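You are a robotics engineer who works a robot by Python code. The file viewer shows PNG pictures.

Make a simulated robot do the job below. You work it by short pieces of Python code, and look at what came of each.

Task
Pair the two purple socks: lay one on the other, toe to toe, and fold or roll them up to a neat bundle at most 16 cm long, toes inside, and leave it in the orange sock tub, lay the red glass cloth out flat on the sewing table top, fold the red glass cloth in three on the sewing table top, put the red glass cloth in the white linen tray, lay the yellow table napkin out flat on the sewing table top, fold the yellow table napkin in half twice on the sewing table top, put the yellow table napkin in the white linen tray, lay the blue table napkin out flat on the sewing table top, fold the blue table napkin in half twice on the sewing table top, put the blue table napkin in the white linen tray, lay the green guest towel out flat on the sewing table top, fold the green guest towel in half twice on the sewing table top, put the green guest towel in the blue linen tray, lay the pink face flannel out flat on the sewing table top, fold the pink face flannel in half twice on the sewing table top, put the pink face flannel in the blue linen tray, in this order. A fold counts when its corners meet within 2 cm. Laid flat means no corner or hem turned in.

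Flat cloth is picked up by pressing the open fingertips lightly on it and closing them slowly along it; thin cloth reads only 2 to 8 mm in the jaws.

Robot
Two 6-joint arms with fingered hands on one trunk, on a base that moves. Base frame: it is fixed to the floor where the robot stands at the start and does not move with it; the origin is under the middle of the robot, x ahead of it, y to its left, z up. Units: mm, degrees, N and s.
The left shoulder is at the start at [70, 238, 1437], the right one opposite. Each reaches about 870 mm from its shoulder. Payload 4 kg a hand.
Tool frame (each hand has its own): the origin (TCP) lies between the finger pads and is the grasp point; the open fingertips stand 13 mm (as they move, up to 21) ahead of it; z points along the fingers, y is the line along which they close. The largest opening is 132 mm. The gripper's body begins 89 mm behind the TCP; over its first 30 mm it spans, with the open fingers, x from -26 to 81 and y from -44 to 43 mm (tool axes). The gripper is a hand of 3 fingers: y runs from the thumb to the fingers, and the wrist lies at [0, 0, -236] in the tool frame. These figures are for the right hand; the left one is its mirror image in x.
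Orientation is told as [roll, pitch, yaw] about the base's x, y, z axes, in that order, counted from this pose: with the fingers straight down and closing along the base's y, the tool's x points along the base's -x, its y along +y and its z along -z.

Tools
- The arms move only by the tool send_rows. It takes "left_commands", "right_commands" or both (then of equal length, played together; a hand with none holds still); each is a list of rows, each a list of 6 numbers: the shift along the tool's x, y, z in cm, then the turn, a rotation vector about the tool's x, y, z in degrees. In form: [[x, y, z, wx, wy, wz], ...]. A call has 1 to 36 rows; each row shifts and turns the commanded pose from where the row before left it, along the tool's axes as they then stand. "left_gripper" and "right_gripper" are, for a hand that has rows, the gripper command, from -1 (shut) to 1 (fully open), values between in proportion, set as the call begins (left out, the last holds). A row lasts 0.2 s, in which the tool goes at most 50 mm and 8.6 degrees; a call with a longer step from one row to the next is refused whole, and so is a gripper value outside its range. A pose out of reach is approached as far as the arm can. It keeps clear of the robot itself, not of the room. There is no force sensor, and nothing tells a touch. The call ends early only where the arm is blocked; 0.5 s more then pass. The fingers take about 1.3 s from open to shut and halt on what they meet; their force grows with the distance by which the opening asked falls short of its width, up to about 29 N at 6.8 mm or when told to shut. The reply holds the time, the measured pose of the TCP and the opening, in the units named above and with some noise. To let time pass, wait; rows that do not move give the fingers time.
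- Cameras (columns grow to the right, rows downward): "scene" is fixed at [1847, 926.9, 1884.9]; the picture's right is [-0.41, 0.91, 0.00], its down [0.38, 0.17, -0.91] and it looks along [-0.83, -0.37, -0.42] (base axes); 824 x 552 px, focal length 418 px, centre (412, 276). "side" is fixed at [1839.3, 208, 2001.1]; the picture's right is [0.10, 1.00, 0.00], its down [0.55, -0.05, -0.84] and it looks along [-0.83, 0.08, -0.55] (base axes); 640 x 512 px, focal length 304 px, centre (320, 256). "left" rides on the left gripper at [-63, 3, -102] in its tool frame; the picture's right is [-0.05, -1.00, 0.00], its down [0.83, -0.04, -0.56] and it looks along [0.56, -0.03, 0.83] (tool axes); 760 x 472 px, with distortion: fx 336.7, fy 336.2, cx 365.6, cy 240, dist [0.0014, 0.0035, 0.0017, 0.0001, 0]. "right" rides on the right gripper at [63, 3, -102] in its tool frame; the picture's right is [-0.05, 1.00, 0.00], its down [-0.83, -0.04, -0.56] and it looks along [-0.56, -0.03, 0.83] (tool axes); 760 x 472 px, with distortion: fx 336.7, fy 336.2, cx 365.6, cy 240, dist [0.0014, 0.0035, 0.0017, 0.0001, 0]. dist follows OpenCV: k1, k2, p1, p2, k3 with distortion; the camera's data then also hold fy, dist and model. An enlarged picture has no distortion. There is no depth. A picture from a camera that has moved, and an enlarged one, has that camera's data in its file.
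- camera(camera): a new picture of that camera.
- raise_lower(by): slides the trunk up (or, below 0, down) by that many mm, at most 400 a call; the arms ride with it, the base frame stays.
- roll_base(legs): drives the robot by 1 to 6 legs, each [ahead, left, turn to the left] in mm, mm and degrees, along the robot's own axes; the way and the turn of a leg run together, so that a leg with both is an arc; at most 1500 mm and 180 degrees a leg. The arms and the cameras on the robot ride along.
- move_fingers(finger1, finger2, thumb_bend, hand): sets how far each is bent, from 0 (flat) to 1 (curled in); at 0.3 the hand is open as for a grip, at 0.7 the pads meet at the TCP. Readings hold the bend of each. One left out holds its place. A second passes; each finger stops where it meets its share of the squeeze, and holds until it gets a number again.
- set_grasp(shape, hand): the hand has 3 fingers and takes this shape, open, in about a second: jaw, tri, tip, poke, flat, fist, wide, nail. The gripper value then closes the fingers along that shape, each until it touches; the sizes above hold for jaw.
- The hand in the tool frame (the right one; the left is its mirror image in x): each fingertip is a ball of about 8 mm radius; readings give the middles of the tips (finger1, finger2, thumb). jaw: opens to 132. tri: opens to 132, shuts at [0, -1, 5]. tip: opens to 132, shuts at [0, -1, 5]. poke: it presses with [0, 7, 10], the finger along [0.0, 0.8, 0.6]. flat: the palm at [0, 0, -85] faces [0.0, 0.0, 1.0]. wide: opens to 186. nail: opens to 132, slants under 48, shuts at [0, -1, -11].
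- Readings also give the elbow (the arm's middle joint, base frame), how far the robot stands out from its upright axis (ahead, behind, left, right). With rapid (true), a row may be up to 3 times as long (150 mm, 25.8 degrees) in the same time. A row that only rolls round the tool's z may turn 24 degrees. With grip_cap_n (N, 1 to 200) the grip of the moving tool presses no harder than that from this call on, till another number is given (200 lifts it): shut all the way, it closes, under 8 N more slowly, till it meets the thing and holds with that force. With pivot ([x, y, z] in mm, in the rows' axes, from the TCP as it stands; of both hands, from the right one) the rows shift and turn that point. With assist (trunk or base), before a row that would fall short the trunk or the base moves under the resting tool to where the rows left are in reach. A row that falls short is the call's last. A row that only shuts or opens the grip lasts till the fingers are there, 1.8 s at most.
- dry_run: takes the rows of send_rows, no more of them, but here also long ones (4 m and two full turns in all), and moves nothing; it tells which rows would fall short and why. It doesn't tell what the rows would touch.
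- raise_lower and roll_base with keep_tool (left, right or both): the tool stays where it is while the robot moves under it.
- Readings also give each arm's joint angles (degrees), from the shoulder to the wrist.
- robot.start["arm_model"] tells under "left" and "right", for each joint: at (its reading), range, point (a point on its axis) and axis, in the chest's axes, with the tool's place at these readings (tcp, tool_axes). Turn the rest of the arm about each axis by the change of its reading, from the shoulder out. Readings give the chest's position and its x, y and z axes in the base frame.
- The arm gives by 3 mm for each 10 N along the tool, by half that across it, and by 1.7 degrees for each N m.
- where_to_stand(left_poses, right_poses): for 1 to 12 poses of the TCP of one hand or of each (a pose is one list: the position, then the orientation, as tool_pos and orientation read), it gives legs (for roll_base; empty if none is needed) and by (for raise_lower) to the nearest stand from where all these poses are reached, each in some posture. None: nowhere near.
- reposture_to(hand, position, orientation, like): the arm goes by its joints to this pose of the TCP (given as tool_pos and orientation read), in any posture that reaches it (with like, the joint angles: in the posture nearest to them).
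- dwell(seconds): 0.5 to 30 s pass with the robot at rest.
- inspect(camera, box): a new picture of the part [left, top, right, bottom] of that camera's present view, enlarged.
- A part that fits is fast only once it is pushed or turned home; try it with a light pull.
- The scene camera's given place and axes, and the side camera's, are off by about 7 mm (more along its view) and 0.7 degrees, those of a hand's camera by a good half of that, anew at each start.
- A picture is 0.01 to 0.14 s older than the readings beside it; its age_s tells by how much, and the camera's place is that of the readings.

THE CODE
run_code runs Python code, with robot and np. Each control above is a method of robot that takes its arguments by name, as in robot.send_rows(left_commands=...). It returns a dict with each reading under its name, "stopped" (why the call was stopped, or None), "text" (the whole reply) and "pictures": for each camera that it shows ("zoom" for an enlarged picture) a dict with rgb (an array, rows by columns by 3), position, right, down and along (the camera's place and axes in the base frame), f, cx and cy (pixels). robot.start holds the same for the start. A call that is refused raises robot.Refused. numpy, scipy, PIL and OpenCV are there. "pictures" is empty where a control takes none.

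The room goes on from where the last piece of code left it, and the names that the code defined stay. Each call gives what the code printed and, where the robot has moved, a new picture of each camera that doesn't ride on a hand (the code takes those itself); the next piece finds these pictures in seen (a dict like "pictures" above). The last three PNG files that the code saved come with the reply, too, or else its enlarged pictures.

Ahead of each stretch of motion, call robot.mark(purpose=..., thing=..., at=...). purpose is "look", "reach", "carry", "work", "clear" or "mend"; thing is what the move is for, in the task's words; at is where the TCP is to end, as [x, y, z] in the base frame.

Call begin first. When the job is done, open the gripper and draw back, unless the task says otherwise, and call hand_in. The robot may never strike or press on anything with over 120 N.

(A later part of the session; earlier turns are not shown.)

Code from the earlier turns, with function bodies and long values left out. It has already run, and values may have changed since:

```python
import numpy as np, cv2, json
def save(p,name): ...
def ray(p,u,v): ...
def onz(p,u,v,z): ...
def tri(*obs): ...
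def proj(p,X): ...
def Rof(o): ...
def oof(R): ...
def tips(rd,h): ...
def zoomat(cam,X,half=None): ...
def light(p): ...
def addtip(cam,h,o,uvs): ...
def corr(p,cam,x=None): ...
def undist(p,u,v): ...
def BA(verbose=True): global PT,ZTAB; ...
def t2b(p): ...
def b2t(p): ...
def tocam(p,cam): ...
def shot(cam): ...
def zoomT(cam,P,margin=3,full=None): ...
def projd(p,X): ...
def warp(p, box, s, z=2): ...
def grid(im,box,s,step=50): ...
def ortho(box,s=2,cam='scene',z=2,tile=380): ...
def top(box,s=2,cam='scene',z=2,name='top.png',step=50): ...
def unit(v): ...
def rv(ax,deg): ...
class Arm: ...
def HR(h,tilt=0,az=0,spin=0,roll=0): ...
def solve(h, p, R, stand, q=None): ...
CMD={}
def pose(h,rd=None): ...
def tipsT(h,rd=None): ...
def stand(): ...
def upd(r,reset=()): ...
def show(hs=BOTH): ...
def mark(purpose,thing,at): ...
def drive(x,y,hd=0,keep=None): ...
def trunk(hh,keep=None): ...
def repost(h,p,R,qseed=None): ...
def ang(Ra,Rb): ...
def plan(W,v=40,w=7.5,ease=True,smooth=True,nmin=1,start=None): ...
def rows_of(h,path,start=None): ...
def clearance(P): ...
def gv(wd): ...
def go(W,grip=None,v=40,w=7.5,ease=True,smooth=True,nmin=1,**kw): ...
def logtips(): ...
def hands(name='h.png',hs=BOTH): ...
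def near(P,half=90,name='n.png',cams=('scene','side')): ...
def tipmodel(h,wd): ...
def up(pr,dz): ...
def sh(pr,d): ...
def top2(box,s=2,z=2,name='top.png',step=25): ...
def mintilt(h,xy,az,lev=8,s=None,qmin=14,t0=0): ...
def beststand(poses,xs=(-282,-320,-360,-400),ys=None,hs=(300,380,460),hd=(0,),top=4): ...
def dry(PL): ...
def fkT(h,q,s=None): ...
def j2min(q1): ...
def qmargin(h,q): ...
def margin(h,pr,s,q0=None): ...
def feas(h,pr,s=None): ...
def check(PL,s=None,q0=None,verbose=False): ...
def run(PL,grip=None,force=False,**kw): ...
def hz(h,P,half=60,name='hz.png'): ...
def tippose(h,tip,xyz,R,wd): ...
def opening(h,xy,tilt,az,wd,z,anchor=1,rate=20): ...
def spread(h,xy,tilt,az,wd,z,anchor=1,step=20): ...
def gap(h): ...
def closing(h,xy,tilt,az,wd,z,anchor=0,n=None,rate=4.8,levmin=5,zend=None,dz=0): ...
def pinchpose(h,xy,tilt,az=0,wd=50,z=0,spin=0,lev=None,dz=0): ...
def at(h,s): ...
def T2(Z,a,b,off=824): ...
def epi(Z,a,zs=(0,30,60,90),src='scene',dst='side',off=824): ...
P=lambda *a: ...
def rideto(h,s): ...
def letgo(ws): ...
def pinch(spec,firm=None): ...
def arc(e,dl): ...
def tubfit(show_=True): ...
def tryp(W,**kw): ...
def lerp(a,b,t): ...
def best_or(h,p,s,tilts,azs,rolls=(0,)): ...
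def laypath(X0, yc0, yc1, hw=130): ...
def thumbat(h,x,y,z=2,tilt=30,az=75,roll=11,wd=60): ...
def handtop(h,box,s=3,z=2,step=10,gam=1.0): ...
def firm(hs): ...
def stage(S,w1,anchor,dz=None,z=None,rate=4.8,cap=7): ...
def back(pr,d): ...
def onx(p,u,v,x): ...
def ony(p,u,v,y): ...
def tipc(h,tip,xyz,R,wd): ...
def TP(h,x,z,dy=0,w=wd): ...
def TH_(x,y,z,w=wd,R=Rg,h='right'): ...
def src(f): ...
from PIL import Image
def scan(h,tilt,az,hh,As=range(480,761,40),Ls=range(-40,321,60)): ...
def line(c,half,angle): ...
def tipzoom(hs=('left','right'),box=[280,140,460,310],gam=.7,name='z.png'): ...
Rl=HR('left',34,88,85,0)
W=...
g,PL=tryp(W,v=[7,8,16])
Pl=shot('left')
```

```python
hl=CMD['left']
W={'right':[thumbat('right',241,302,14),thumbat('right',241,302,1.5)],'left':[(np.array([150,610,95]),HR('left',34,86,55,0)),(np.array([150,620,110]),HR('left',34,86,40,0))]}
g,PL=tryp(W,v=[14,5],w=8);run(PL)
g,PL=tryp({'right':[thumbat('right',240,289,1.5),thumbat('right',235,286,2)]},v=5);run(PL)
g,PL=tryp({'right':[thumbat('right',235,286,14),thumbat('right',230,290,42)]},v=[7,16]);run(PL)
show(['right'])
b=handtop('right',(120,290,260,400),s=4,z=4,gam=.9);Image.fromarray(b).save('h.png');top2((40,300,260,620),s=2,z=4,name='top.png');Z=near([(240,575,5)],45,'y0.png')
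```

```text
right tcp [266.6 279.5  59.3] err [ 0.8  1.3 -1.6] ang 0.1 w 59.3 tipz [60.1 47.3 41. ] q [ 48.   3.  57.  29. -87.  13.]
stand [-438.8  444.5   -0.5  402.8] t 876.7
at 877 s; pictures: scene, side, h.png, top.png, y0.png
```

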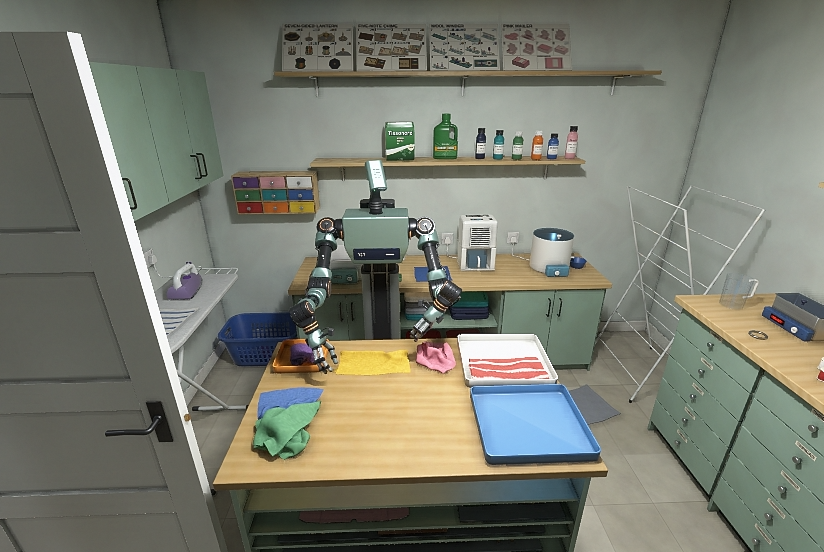

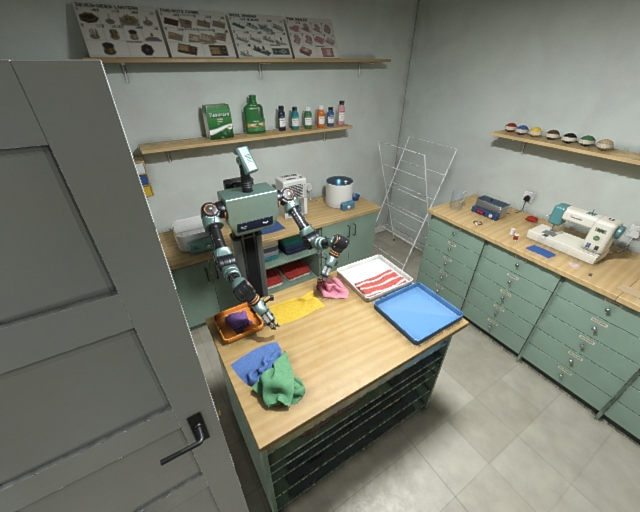

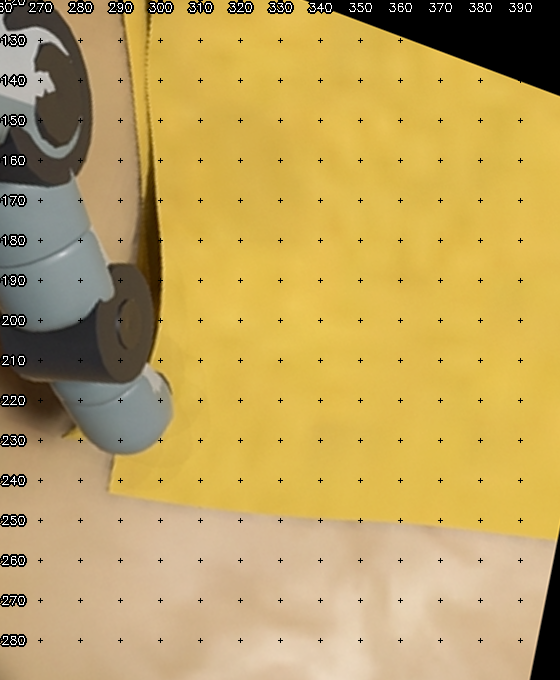

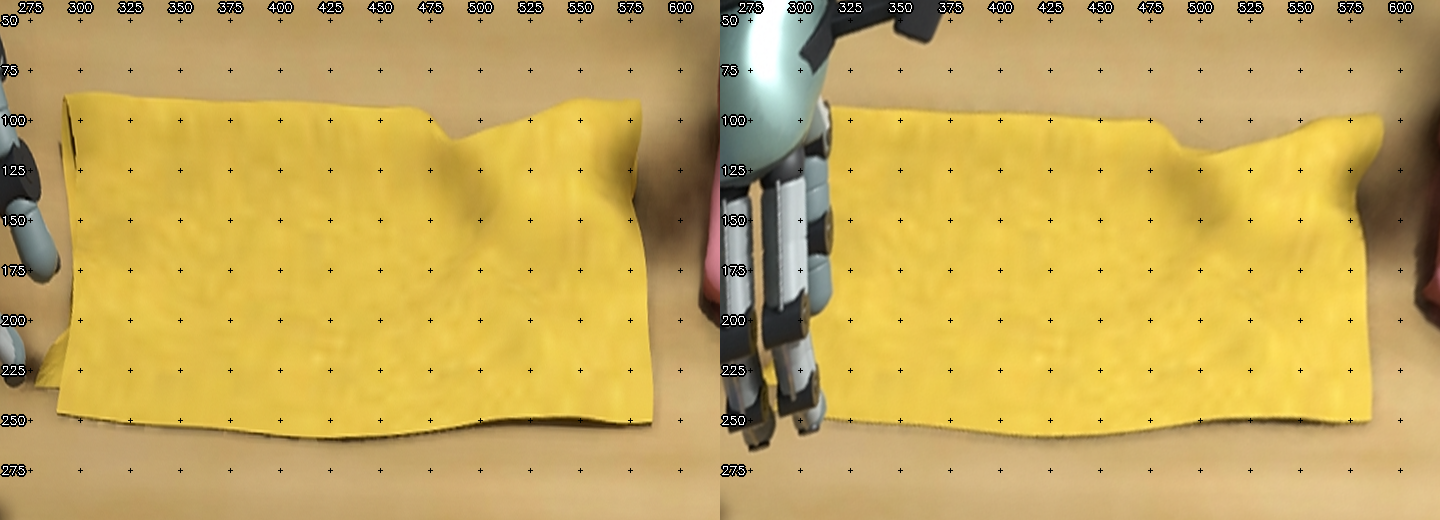

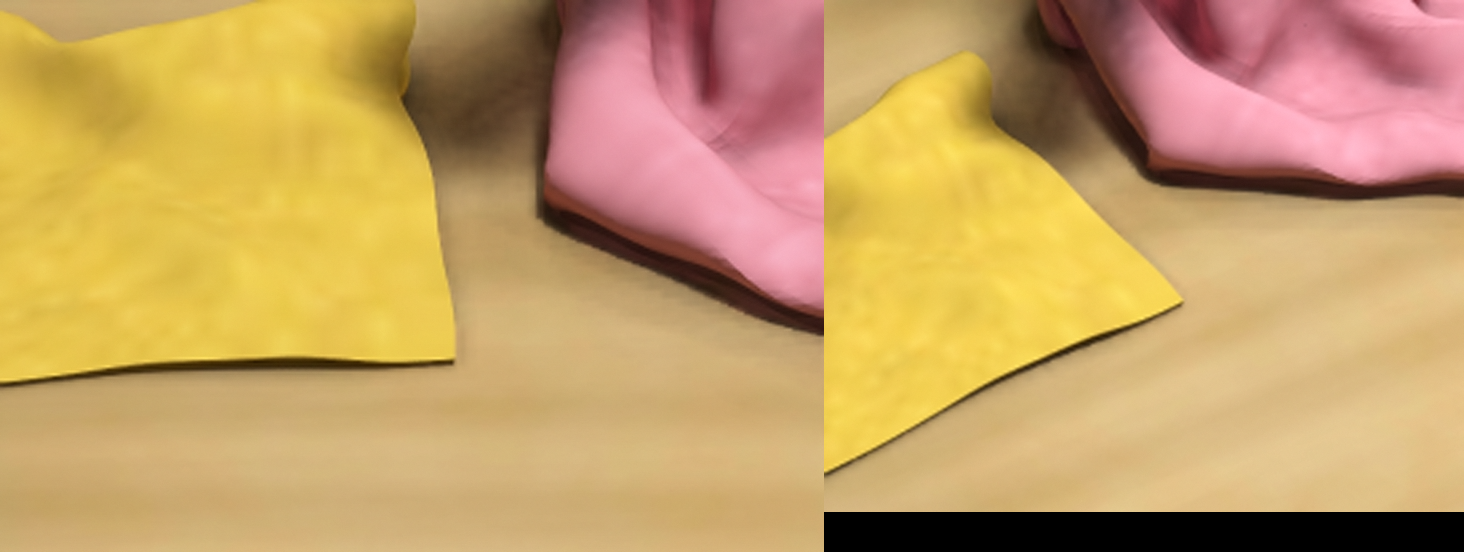

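```python
import cv2
print(onz(Z['scene'],380,325,6))
def relief(img,k=25,g=10):
    L=img[...,:3].astype(np.float32).mean(2);b=cv2.GaussianBlur(L,(0,0),k);s_=cv2.GaussianBlur(L,(0,0),3)
    return np.repeat(np.clip(128+g*(s_-b),0,255).astype('uint8')[...,None],3,2)
box=(150,280,470,610)
a=grid(relief(ortho(box,5,'scene',5)),box,5,10);b=grid(relief(ortho(box,5,'side',5)),box,5,10)
Image.fromarray(np.hstack([a,b])).save('top.png')
Image.fromarray(handtop('left',box,s=5,z=5,gam=1)).save('h.png')
```

```text
[239.1 567.9   6. ]
at 877 s; pictures: top.png, h.png
```

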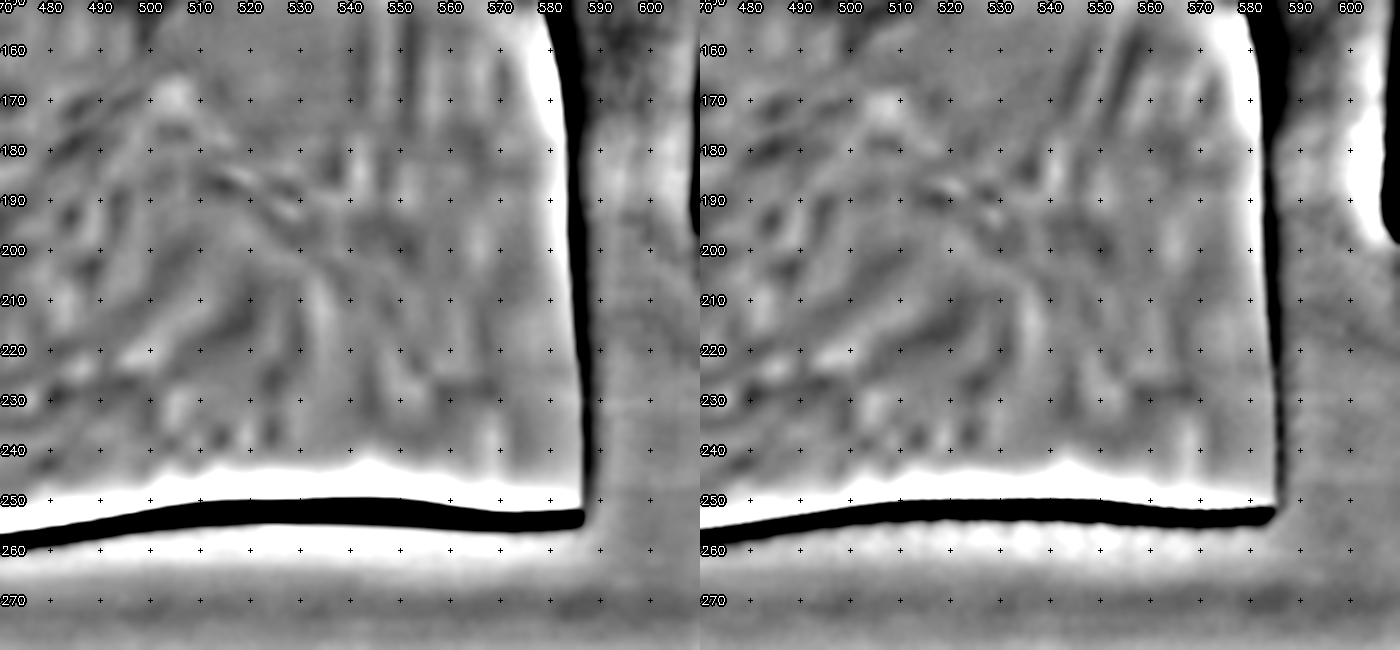

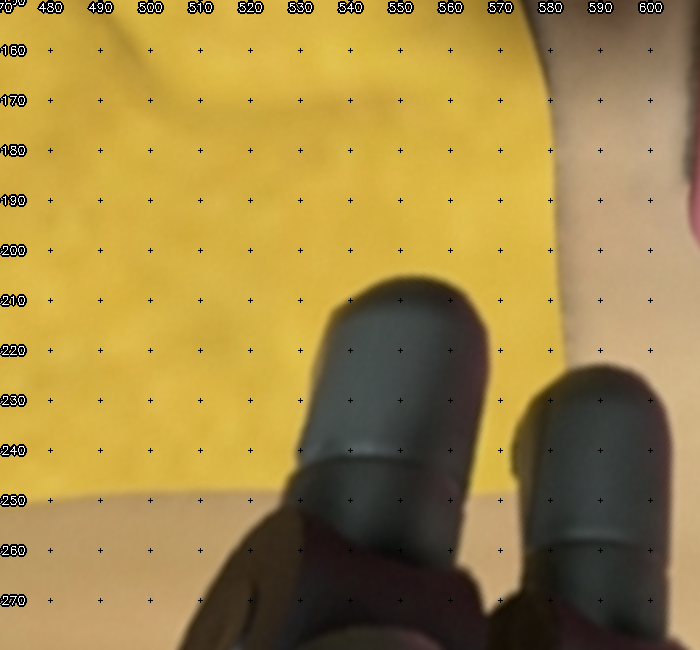

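```python
W={'left':[(np.array([170,580,85]),HR('left',32,80,15,8)),thumbat('left',150,545,28),thumbat('left',150,545,6)],
   'right':[thumbat('right',190,305,36),thumbat('right',150,320,28),thumbat('right',150,320,6)]}
g,PL=tryp(W,v=[22,18,7],w=8)
if g:
    run(PL,grip={'left':60});show()
    g,PL=tryp({'left':[thumbat('left',135,535,6)],'right':[thumbat('right',135,308,6)]},v=5);run(PL);show()
    top2((40,300,260,620),s=2,z=4,name='top.png')
    b=handtop('right',(80,290,260,400),s=3.3,z=4,gam=.9);a=handtop('left',(80,290,480,620),s=3.3,z=4,gam=.9);Image.fromarray(np.hstack([b,a])).save('h.png')
```

```text
left tcp [185.5 557.   24.4] err [-0.3  0.3 -0.5] ang 0.6 w 59.8 tipz [26.1 13.6  5.3] q [ 29.  -2.  83.  24. -92.  18.]
right tcp [185.4 309.9  23.9] err [-0.4  1.7 -1. ] ang 0.1 w 59.3 tipz [24.6 11.8  5.6] q [ 30.  -1.  81.  26. -92.  17.]
stand [-439.4  444.2   -0.5  402.8] t 879.5
left tcp [170.4 546.7  24.7] err [-0.4 -0.  -0.2] ang 0.6 w 59.8 tipz [26.4 13.9  5.6] q [ 26.  -4.  88.  22. -93.  19.]
right tcp [170.9 295.8  24.5] err [ 0.1 -0.5 -0.4] ang 0.1 w 59.3 tipz [25.2 12.4  6.2] q [ 27.   1.  86.  28. -94.  18.]
stand [-440.4  444.2   -0.5  402.9] t 881.1
at 881 s; pictures: scene, side, top.png, h.png
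```

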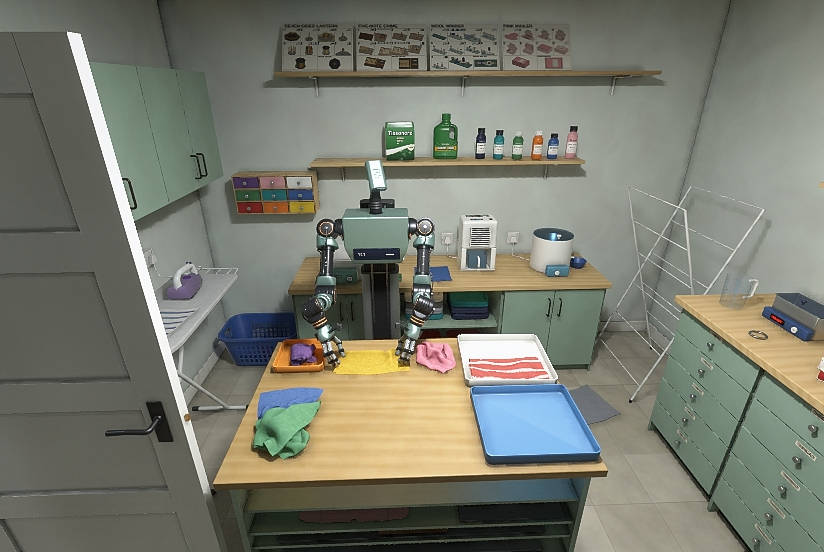

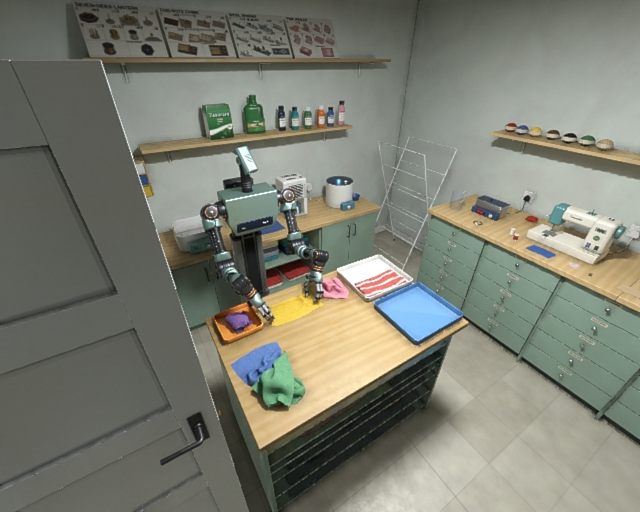

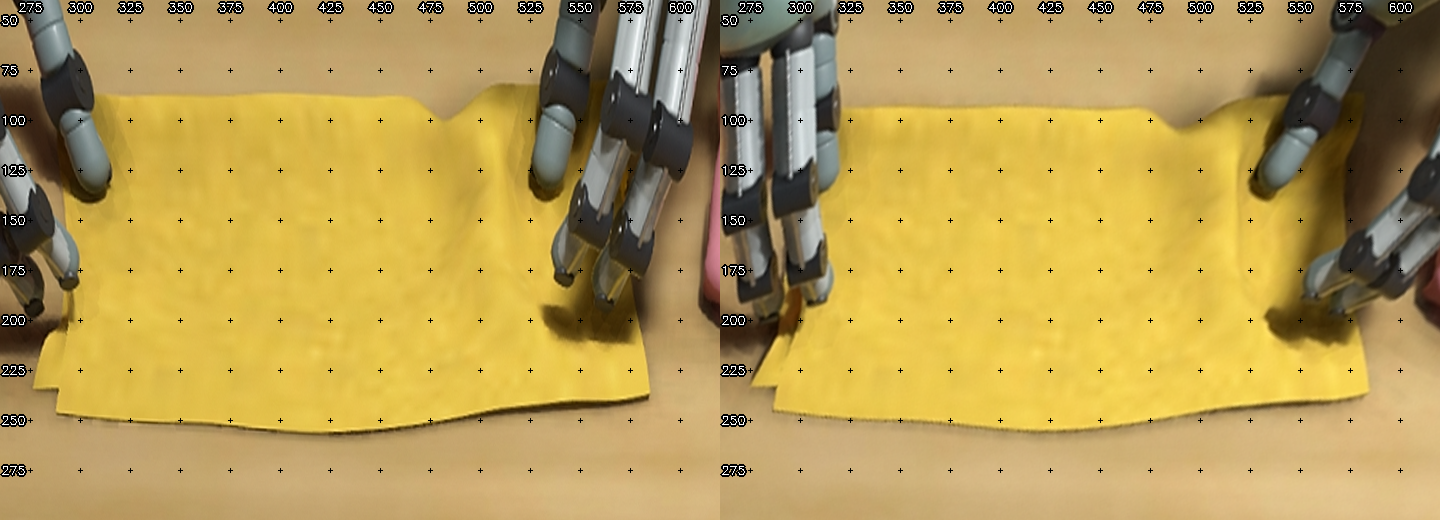

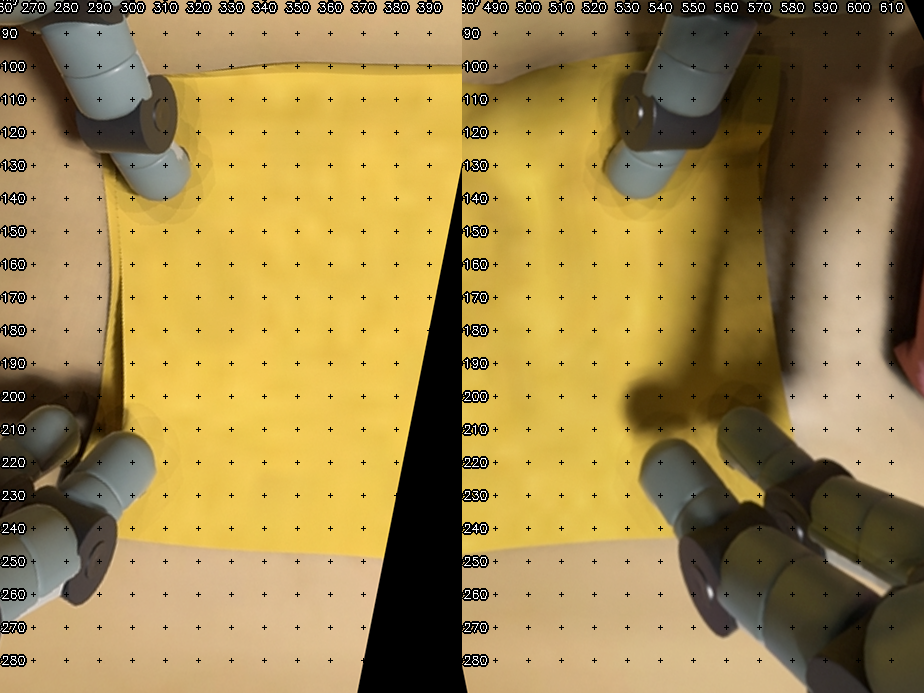

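```python
W={'right':[thumbat('right',138,312,14),thumbat('right',150,316,14),thumbat('right',152,316,4.6)],'left':[thumbat('left',135,535,16),thumbat('left',135,540,35),thumbat('left',135,545,50)]}
g,PL=tryp(W,v=[9,10,6],w=8);run(PL);show(['right'])
g,PL=tryp({'right':[thumbat('right',137,306,4.6)]},v=5);run(PL);show(['right'])
top2((40,300,260,620),s=2,z=4,name='top.png')
b=handtop('right',(80,290,260,400),s=3.3,z=4,gam=.9);a=handtop('left',(80,290,480,620),s=3.3,z=4,gam=.9);Image.fromarray(np.hstack([b,a])).save('h.png')
```

```text
right tcp [188.5 304.   24. ] err [ 0.7 -0.3  0.5] ang 0.1 w 59.2 tipz [24.7 11.9  5.7] q [ 30.  -0.  81.  26. -92.  17.]
stand [-440.4  444.2   -0.5  403. ] t 883.0
right tcp [172.1 295.4  23.9] err [-0.7  1.1  0.4] ang 0.2 w 60.4 tipz [24.5 11.7  5.5] q [ 28.   1.  85.  28. -94.  17.]
stand [-440.8  444.1   -0.5  403. ] t 885.0
at 885 s; pictures: scene, side, top.png, h.png
```

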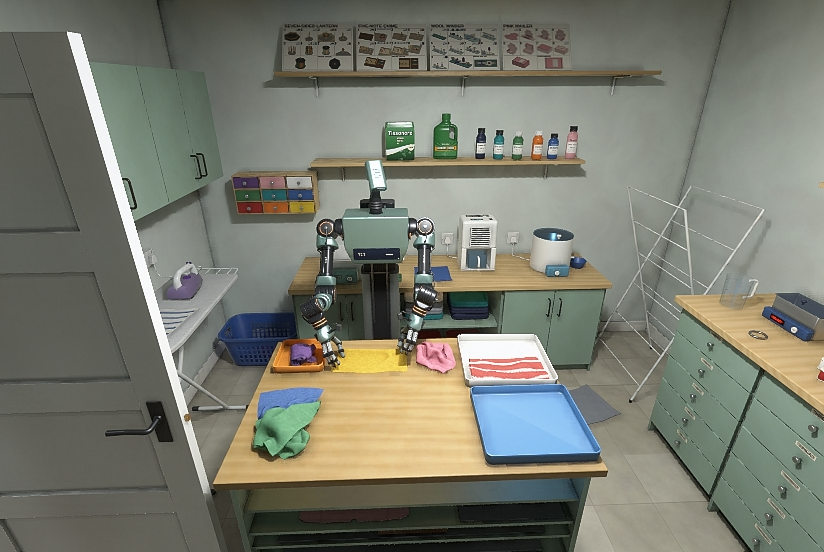

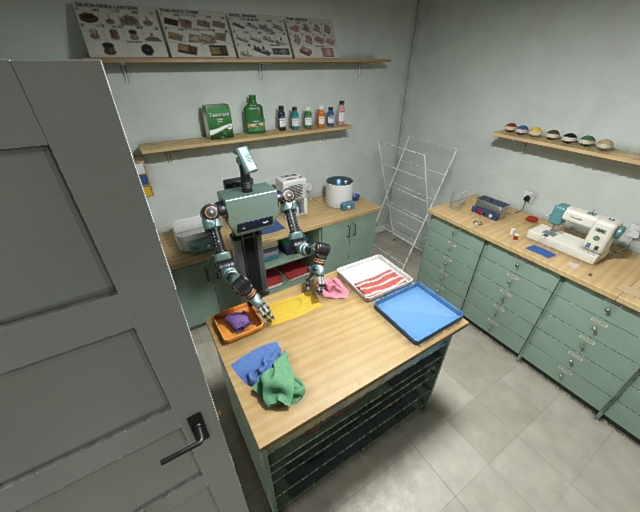

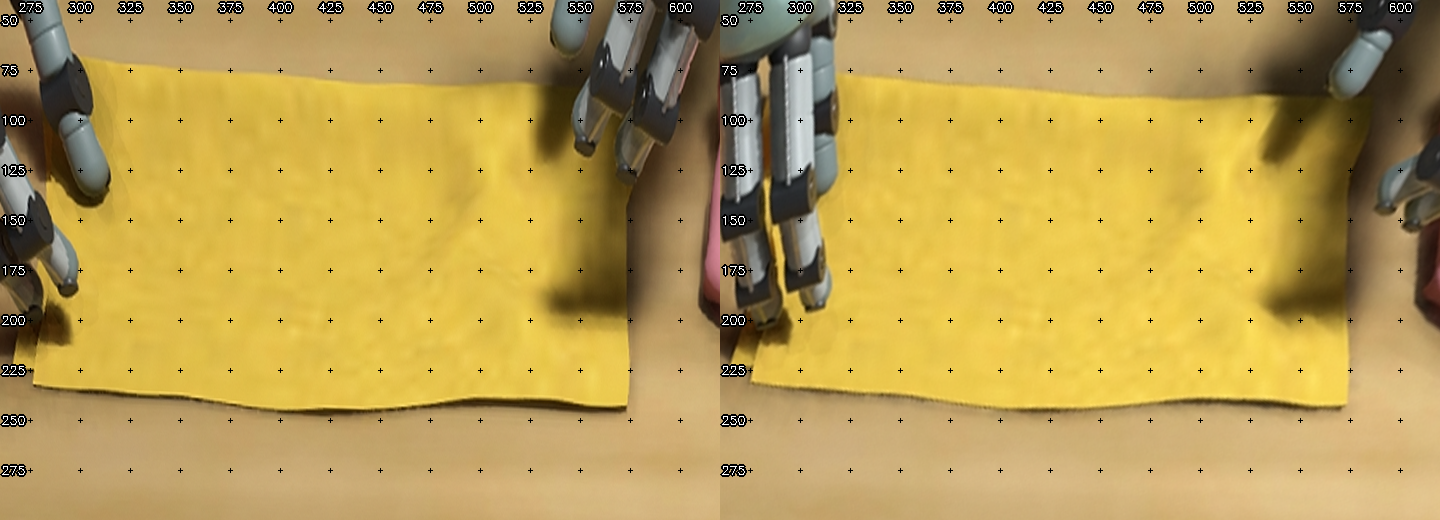

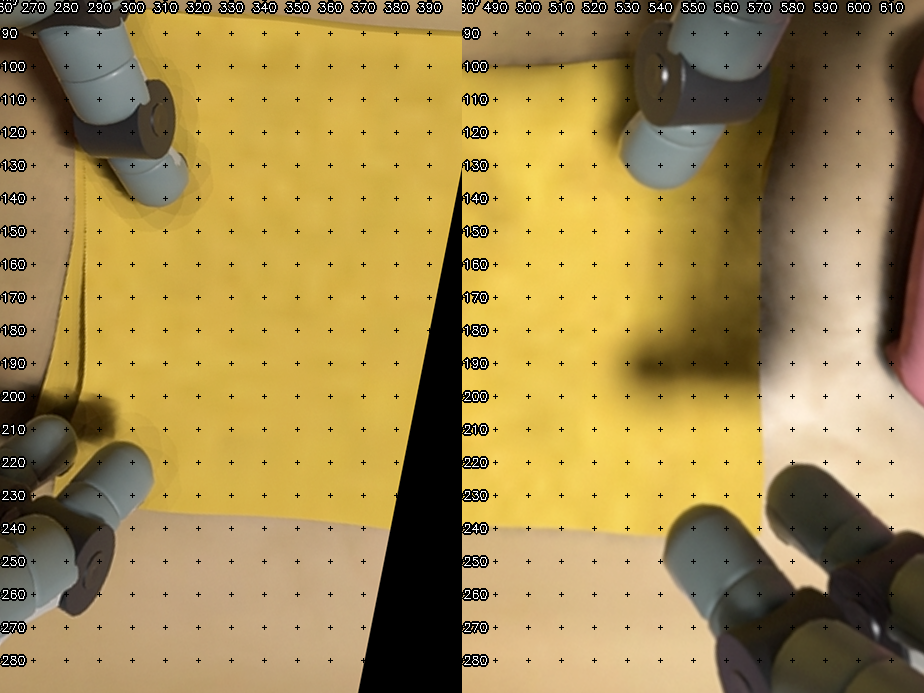

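```python
mark('reach','yellow table napkin',(165,427,60))
s=stand();tb=(-498,600)
d=np.array([s[0]-tb[0],s[1]-tb[1],0])
S2={'right':dict(xy=(165,427),tilt=5,az=-2.7,wd=60,z=1.0)}
print(margin('right',at('right',S2['right']),(tb[0],tb[1],0,402)))
hov=sh(up(at('right',S2['right']),72),d)
W={'right':[thumbat('right',139,306,30),(np.array([200,290,85]),HR('right',18,45,0,5)),hov],
   'left':[(np.array([165,575,95]),HR('left',32,72,0,10)),(np.array([150,620,140]),HR('left',36,60,0,8)),(np.array([130,665,175]),HR('left',40,50,0,5))]}
g,PL=tryp(W,v=[12,25,25],w=8)
check(PL,verbose=True)
if g:
    run(PL);drive(tb[0],tb[1],0);show()
    top2((40,300,250,610),s=2,z=4,name='top.png')
    b=handtop('right',(60,270,250,610),s=3,z=4,gam=.9);Image.fromarray(b).save('h.png')
```

```text
19.048283220381094
right rows 15 ikerr 0.0 clear 134 maxdq 7 min|q5| 94 margins [ 94.   8.  47. 136.   9.  76.] q [  53.   -9.   57.   -8. -106.   96.]
left rows 15 ikerr 0.0 clear 153 maxdq 4 min|q5| 98 margins [ 91.  11.  32. 113.  12. 112.] q [ 25.  24. 112.  51. -98.  60.]
left tcp [ 73.9 823.2 174.2] err [0. 0. 0.] ang 0.0 w 59.8 tipz [174.2 157.9 159.6] q [ 24.  25. 114.  51. -98.  61.]
right tcp [169.3 433.5  87.3] err [0. 0. 0.] ang 0.0 w 59.8 tipz [76.6 73.2 74.4] q [  53.   -9.   58.   -8. -107.   96.]
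stand [-493.4  600.6   -0.1  402.7] t 891.4
at 891 s; pictures: scene, side, top.png, h.png
```

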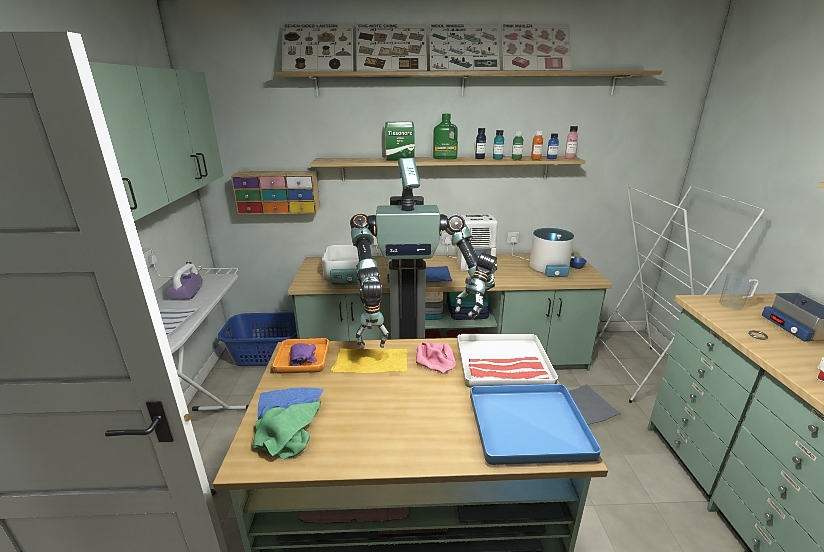

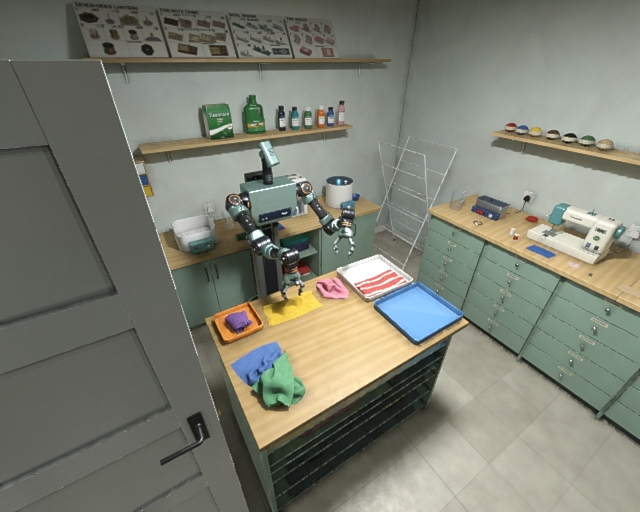

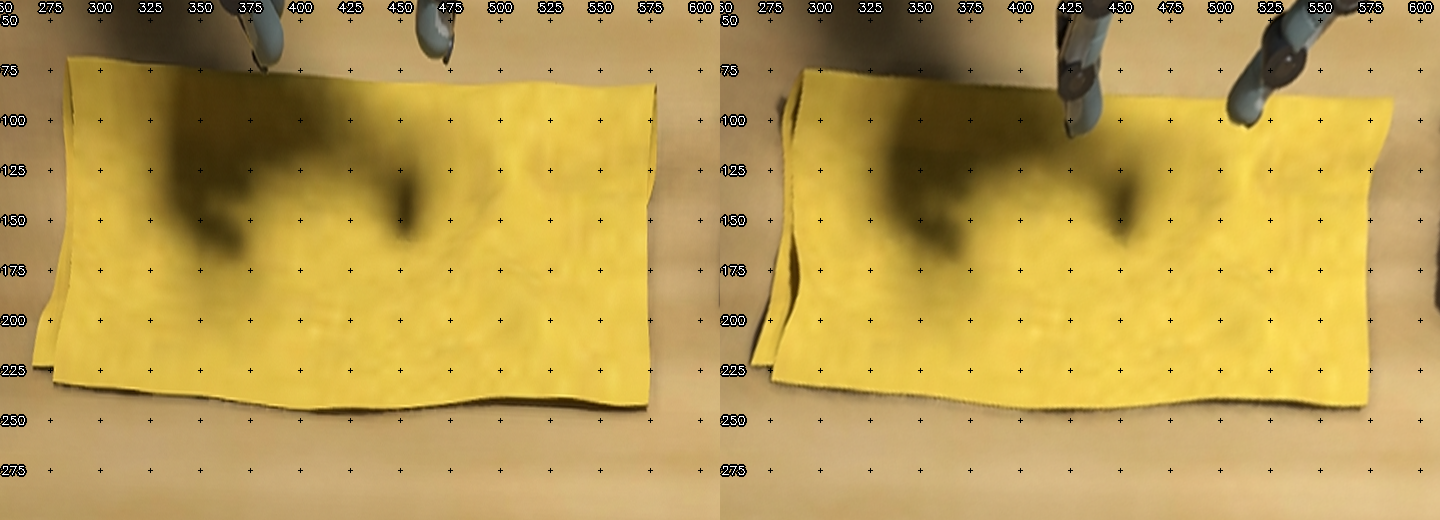

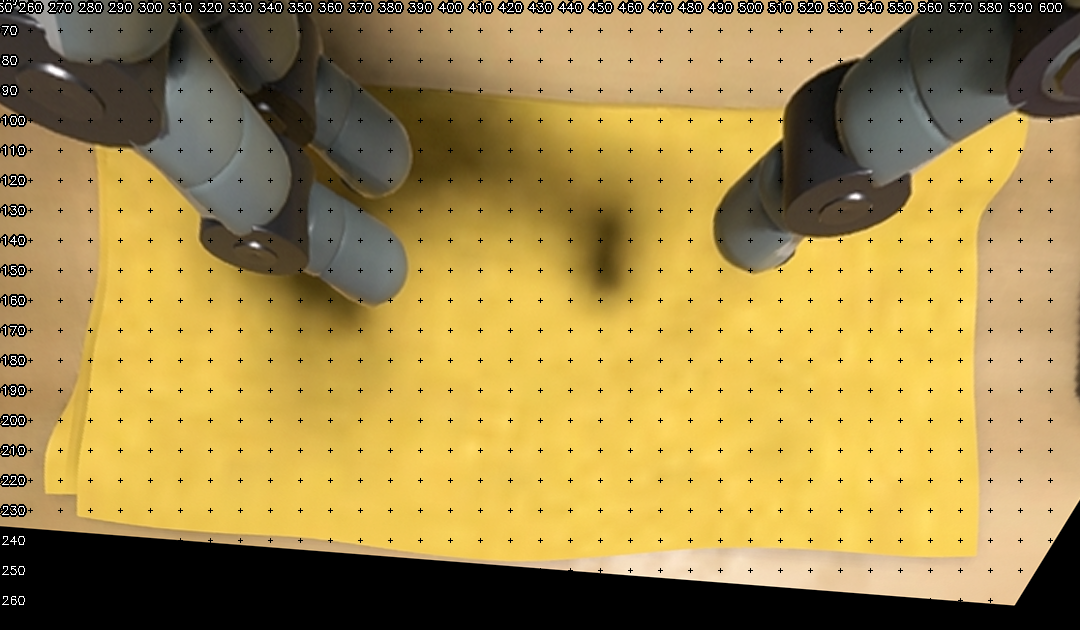

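```python
S2={'right':dict(xy=(166,427),tilt=4,az=-3.5,wd=60,z=2.0)}
mark('work','yellow table napkin',(166,427,12))
g,PL=tryp({'right':[up(at('right',S2['right']),10),at('right',S2['right'])]},v=[20,5]);run(PL)
show(['right']);print(tipsT('right'))
stage(S2,28,0)
show(['right']);print(tipsT('right'))
top2((40,300,250,610),s=2,z=4,name='top.png');hands(name='h.png',hs=('right',));Z=near([(166,427,15)],110,'y0.png')
```

```text
right tcp [165.1 427.9  17.2] err [-0.6  1.3  2.2] ang 0.2 w 59.7 tipz [6.  3.9 4.6] q [ 49.  -8.  53.  -7. -98.  98.]
stand [-495.   600.6   -0.1  402.3] t 893.1
[[175.3 390.1  14. ]
 [151.4 390.9  11.9]
 [167.9 466.5  12.6]]
right tcp [165.6 424.8  14.7] err [-0.1 -1.9 -0.3] ang 0.3 w 22.8 tipz [2.7 3.2 3.3] q [ 49.  -8.  52.  -8. -98.  98.]
stand [-494.6  600.4   -0.1  402.3] t 894.9
[[177.5 407.8  10.7]
 [152.9 406.8  11.2]
 [166.9 442.3  11.3]]
at 895 s; pictures: scene, side, top.png, h.png, y0.png
```

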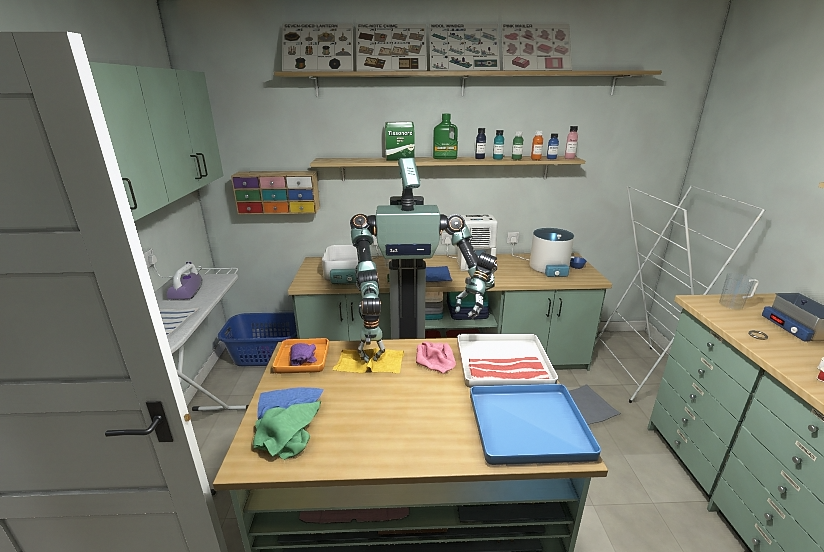

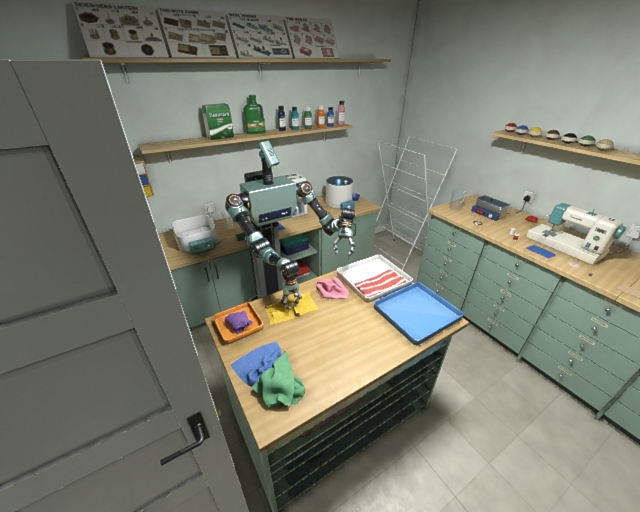

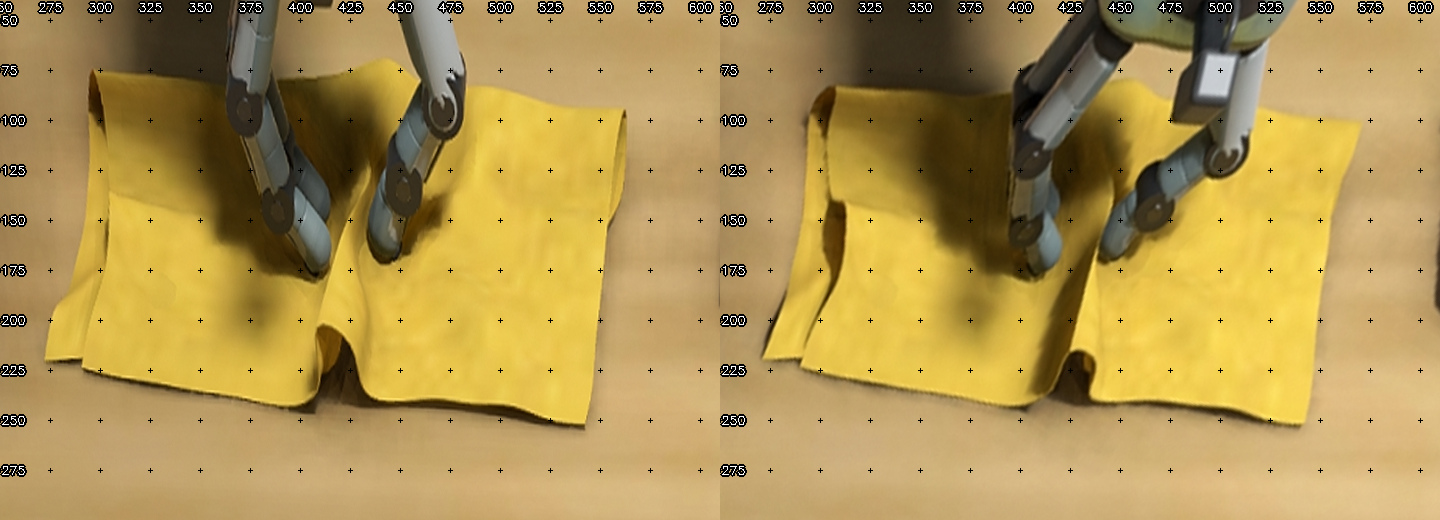

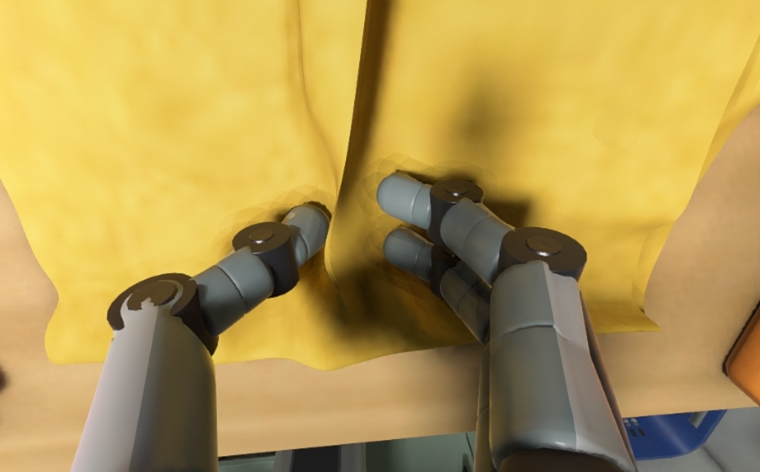

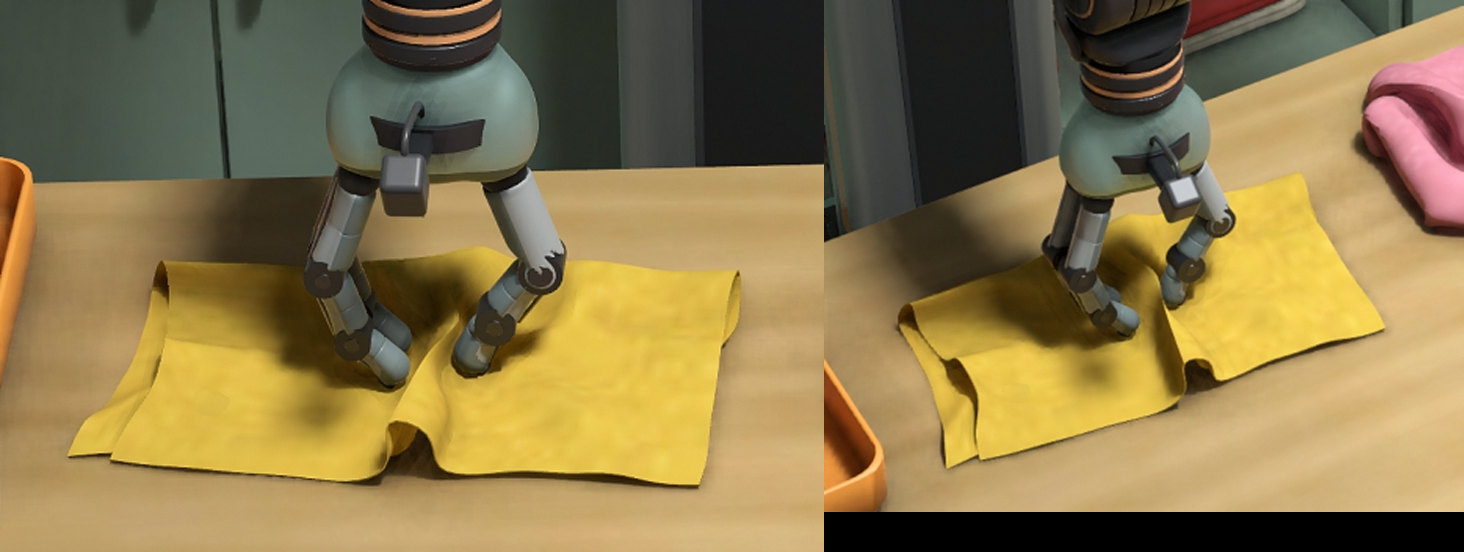

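```python
mark('mend','yellow table napkin',(166,405,12))
S2['right'].update(wd=23,xy=(166,425))
stage(S2,68,1,dz=0.5,z=1.5,rate=11,cap=200)
show(['right']);print(tipsT('right'))
top2((40,300,230,590),s=2,z=4,name='top.png');hands(name='h.png',hs=('right',))
```

```text
right tcp [163.9 400.7  14.3] err [-0.3 -1.5 -0.5] ang 0.2 w 37.6 tipz [4.3 3.4 6. ] q [ 48.  -5.  54.  -6. -98.  96.]
stand [-493.2  600.5   -0.1  403.6] t 896.8
[[174.5 379.2  12.3]
 [151.4 375.5  11.4]
 [164.8 420.7  14. ]]
at 898 s; pictures: scene, side, top.png, h.png
```

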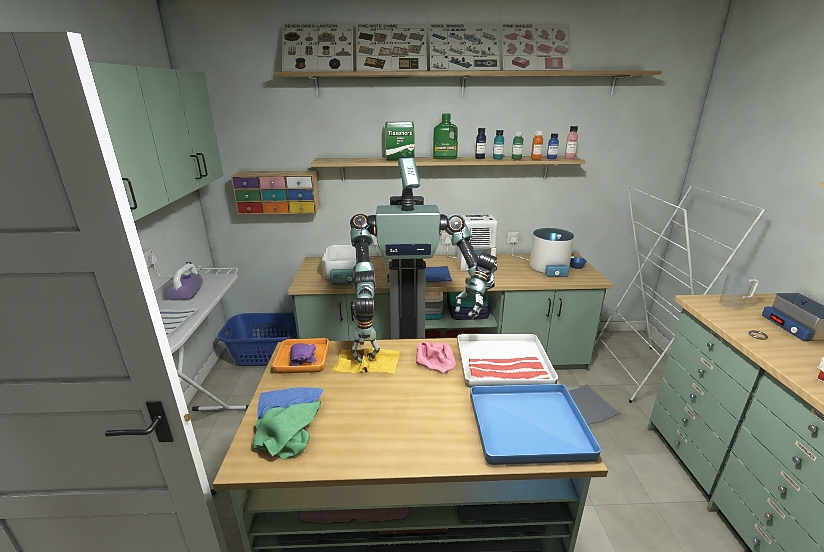

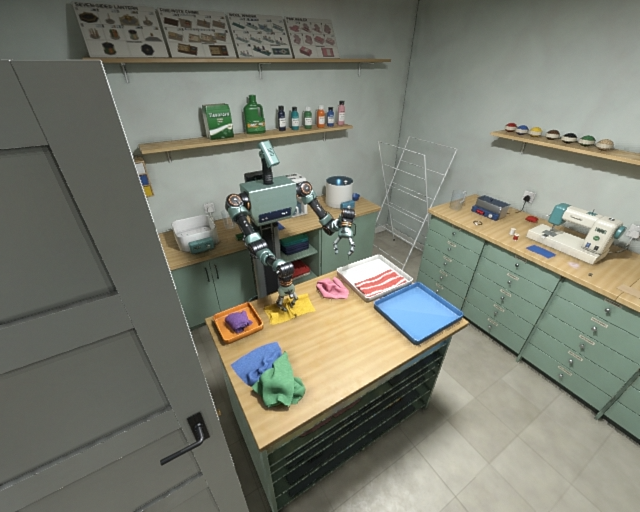

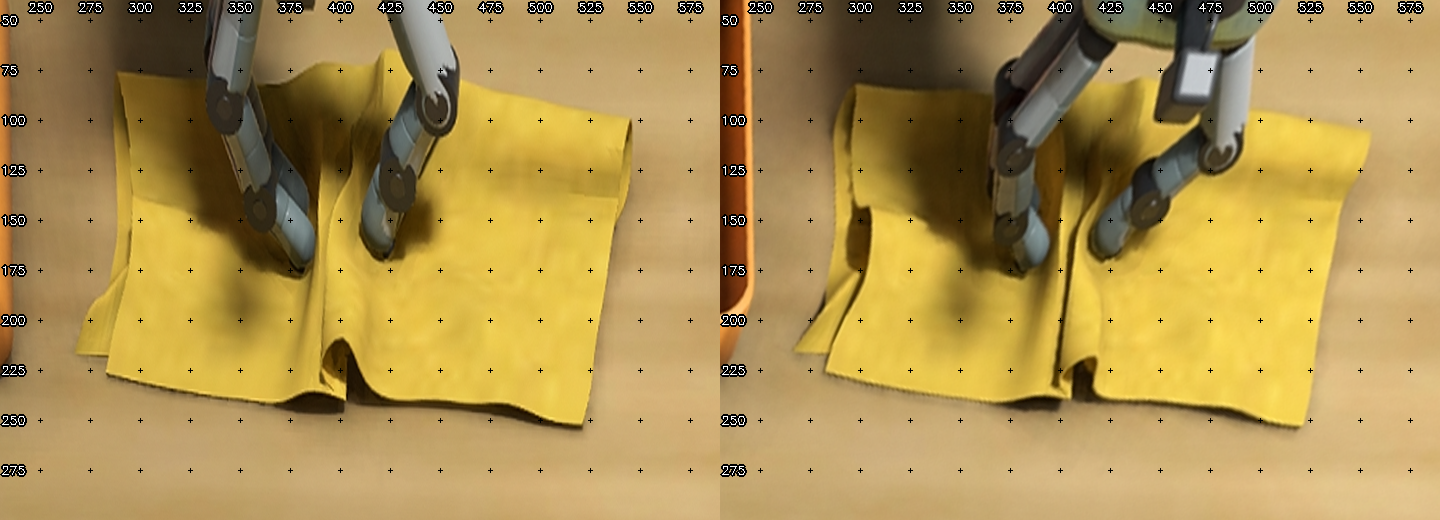

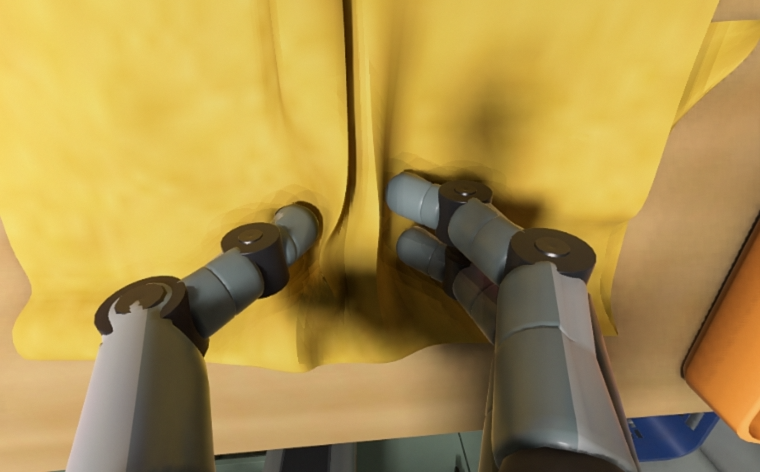

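```python
S2['right'].update(xy=(164,400),wd=68,z=4.6,dz=0)
p1=at('right',S2['right'])
run({'right':[lerp(CMD['right'],p1,.5),p1,p1,p1]});show(['right']);print(tipsT('right'))
top2((40,300,230,590),s=2,z=4,name='top.png');hands(name='h.png',hs=('right',))
```

```text
right tcp [163.5 399.5  17.8] err [-0.1 -0.1  0.2] ang 0.2 w 29.1 tipz [6.1 5.  5.5] q [ 48.  -5.  55.  -5. -99.  96.]
stand [-493.   600.7   -0.1  403.6] t 898.7
[[174.3 379.4  14.1]
 [150.7 376.9  13. ]
 [164.6 422.5  13.5]]
at 899 s; pictures: scene, side, top.png, h.png
```

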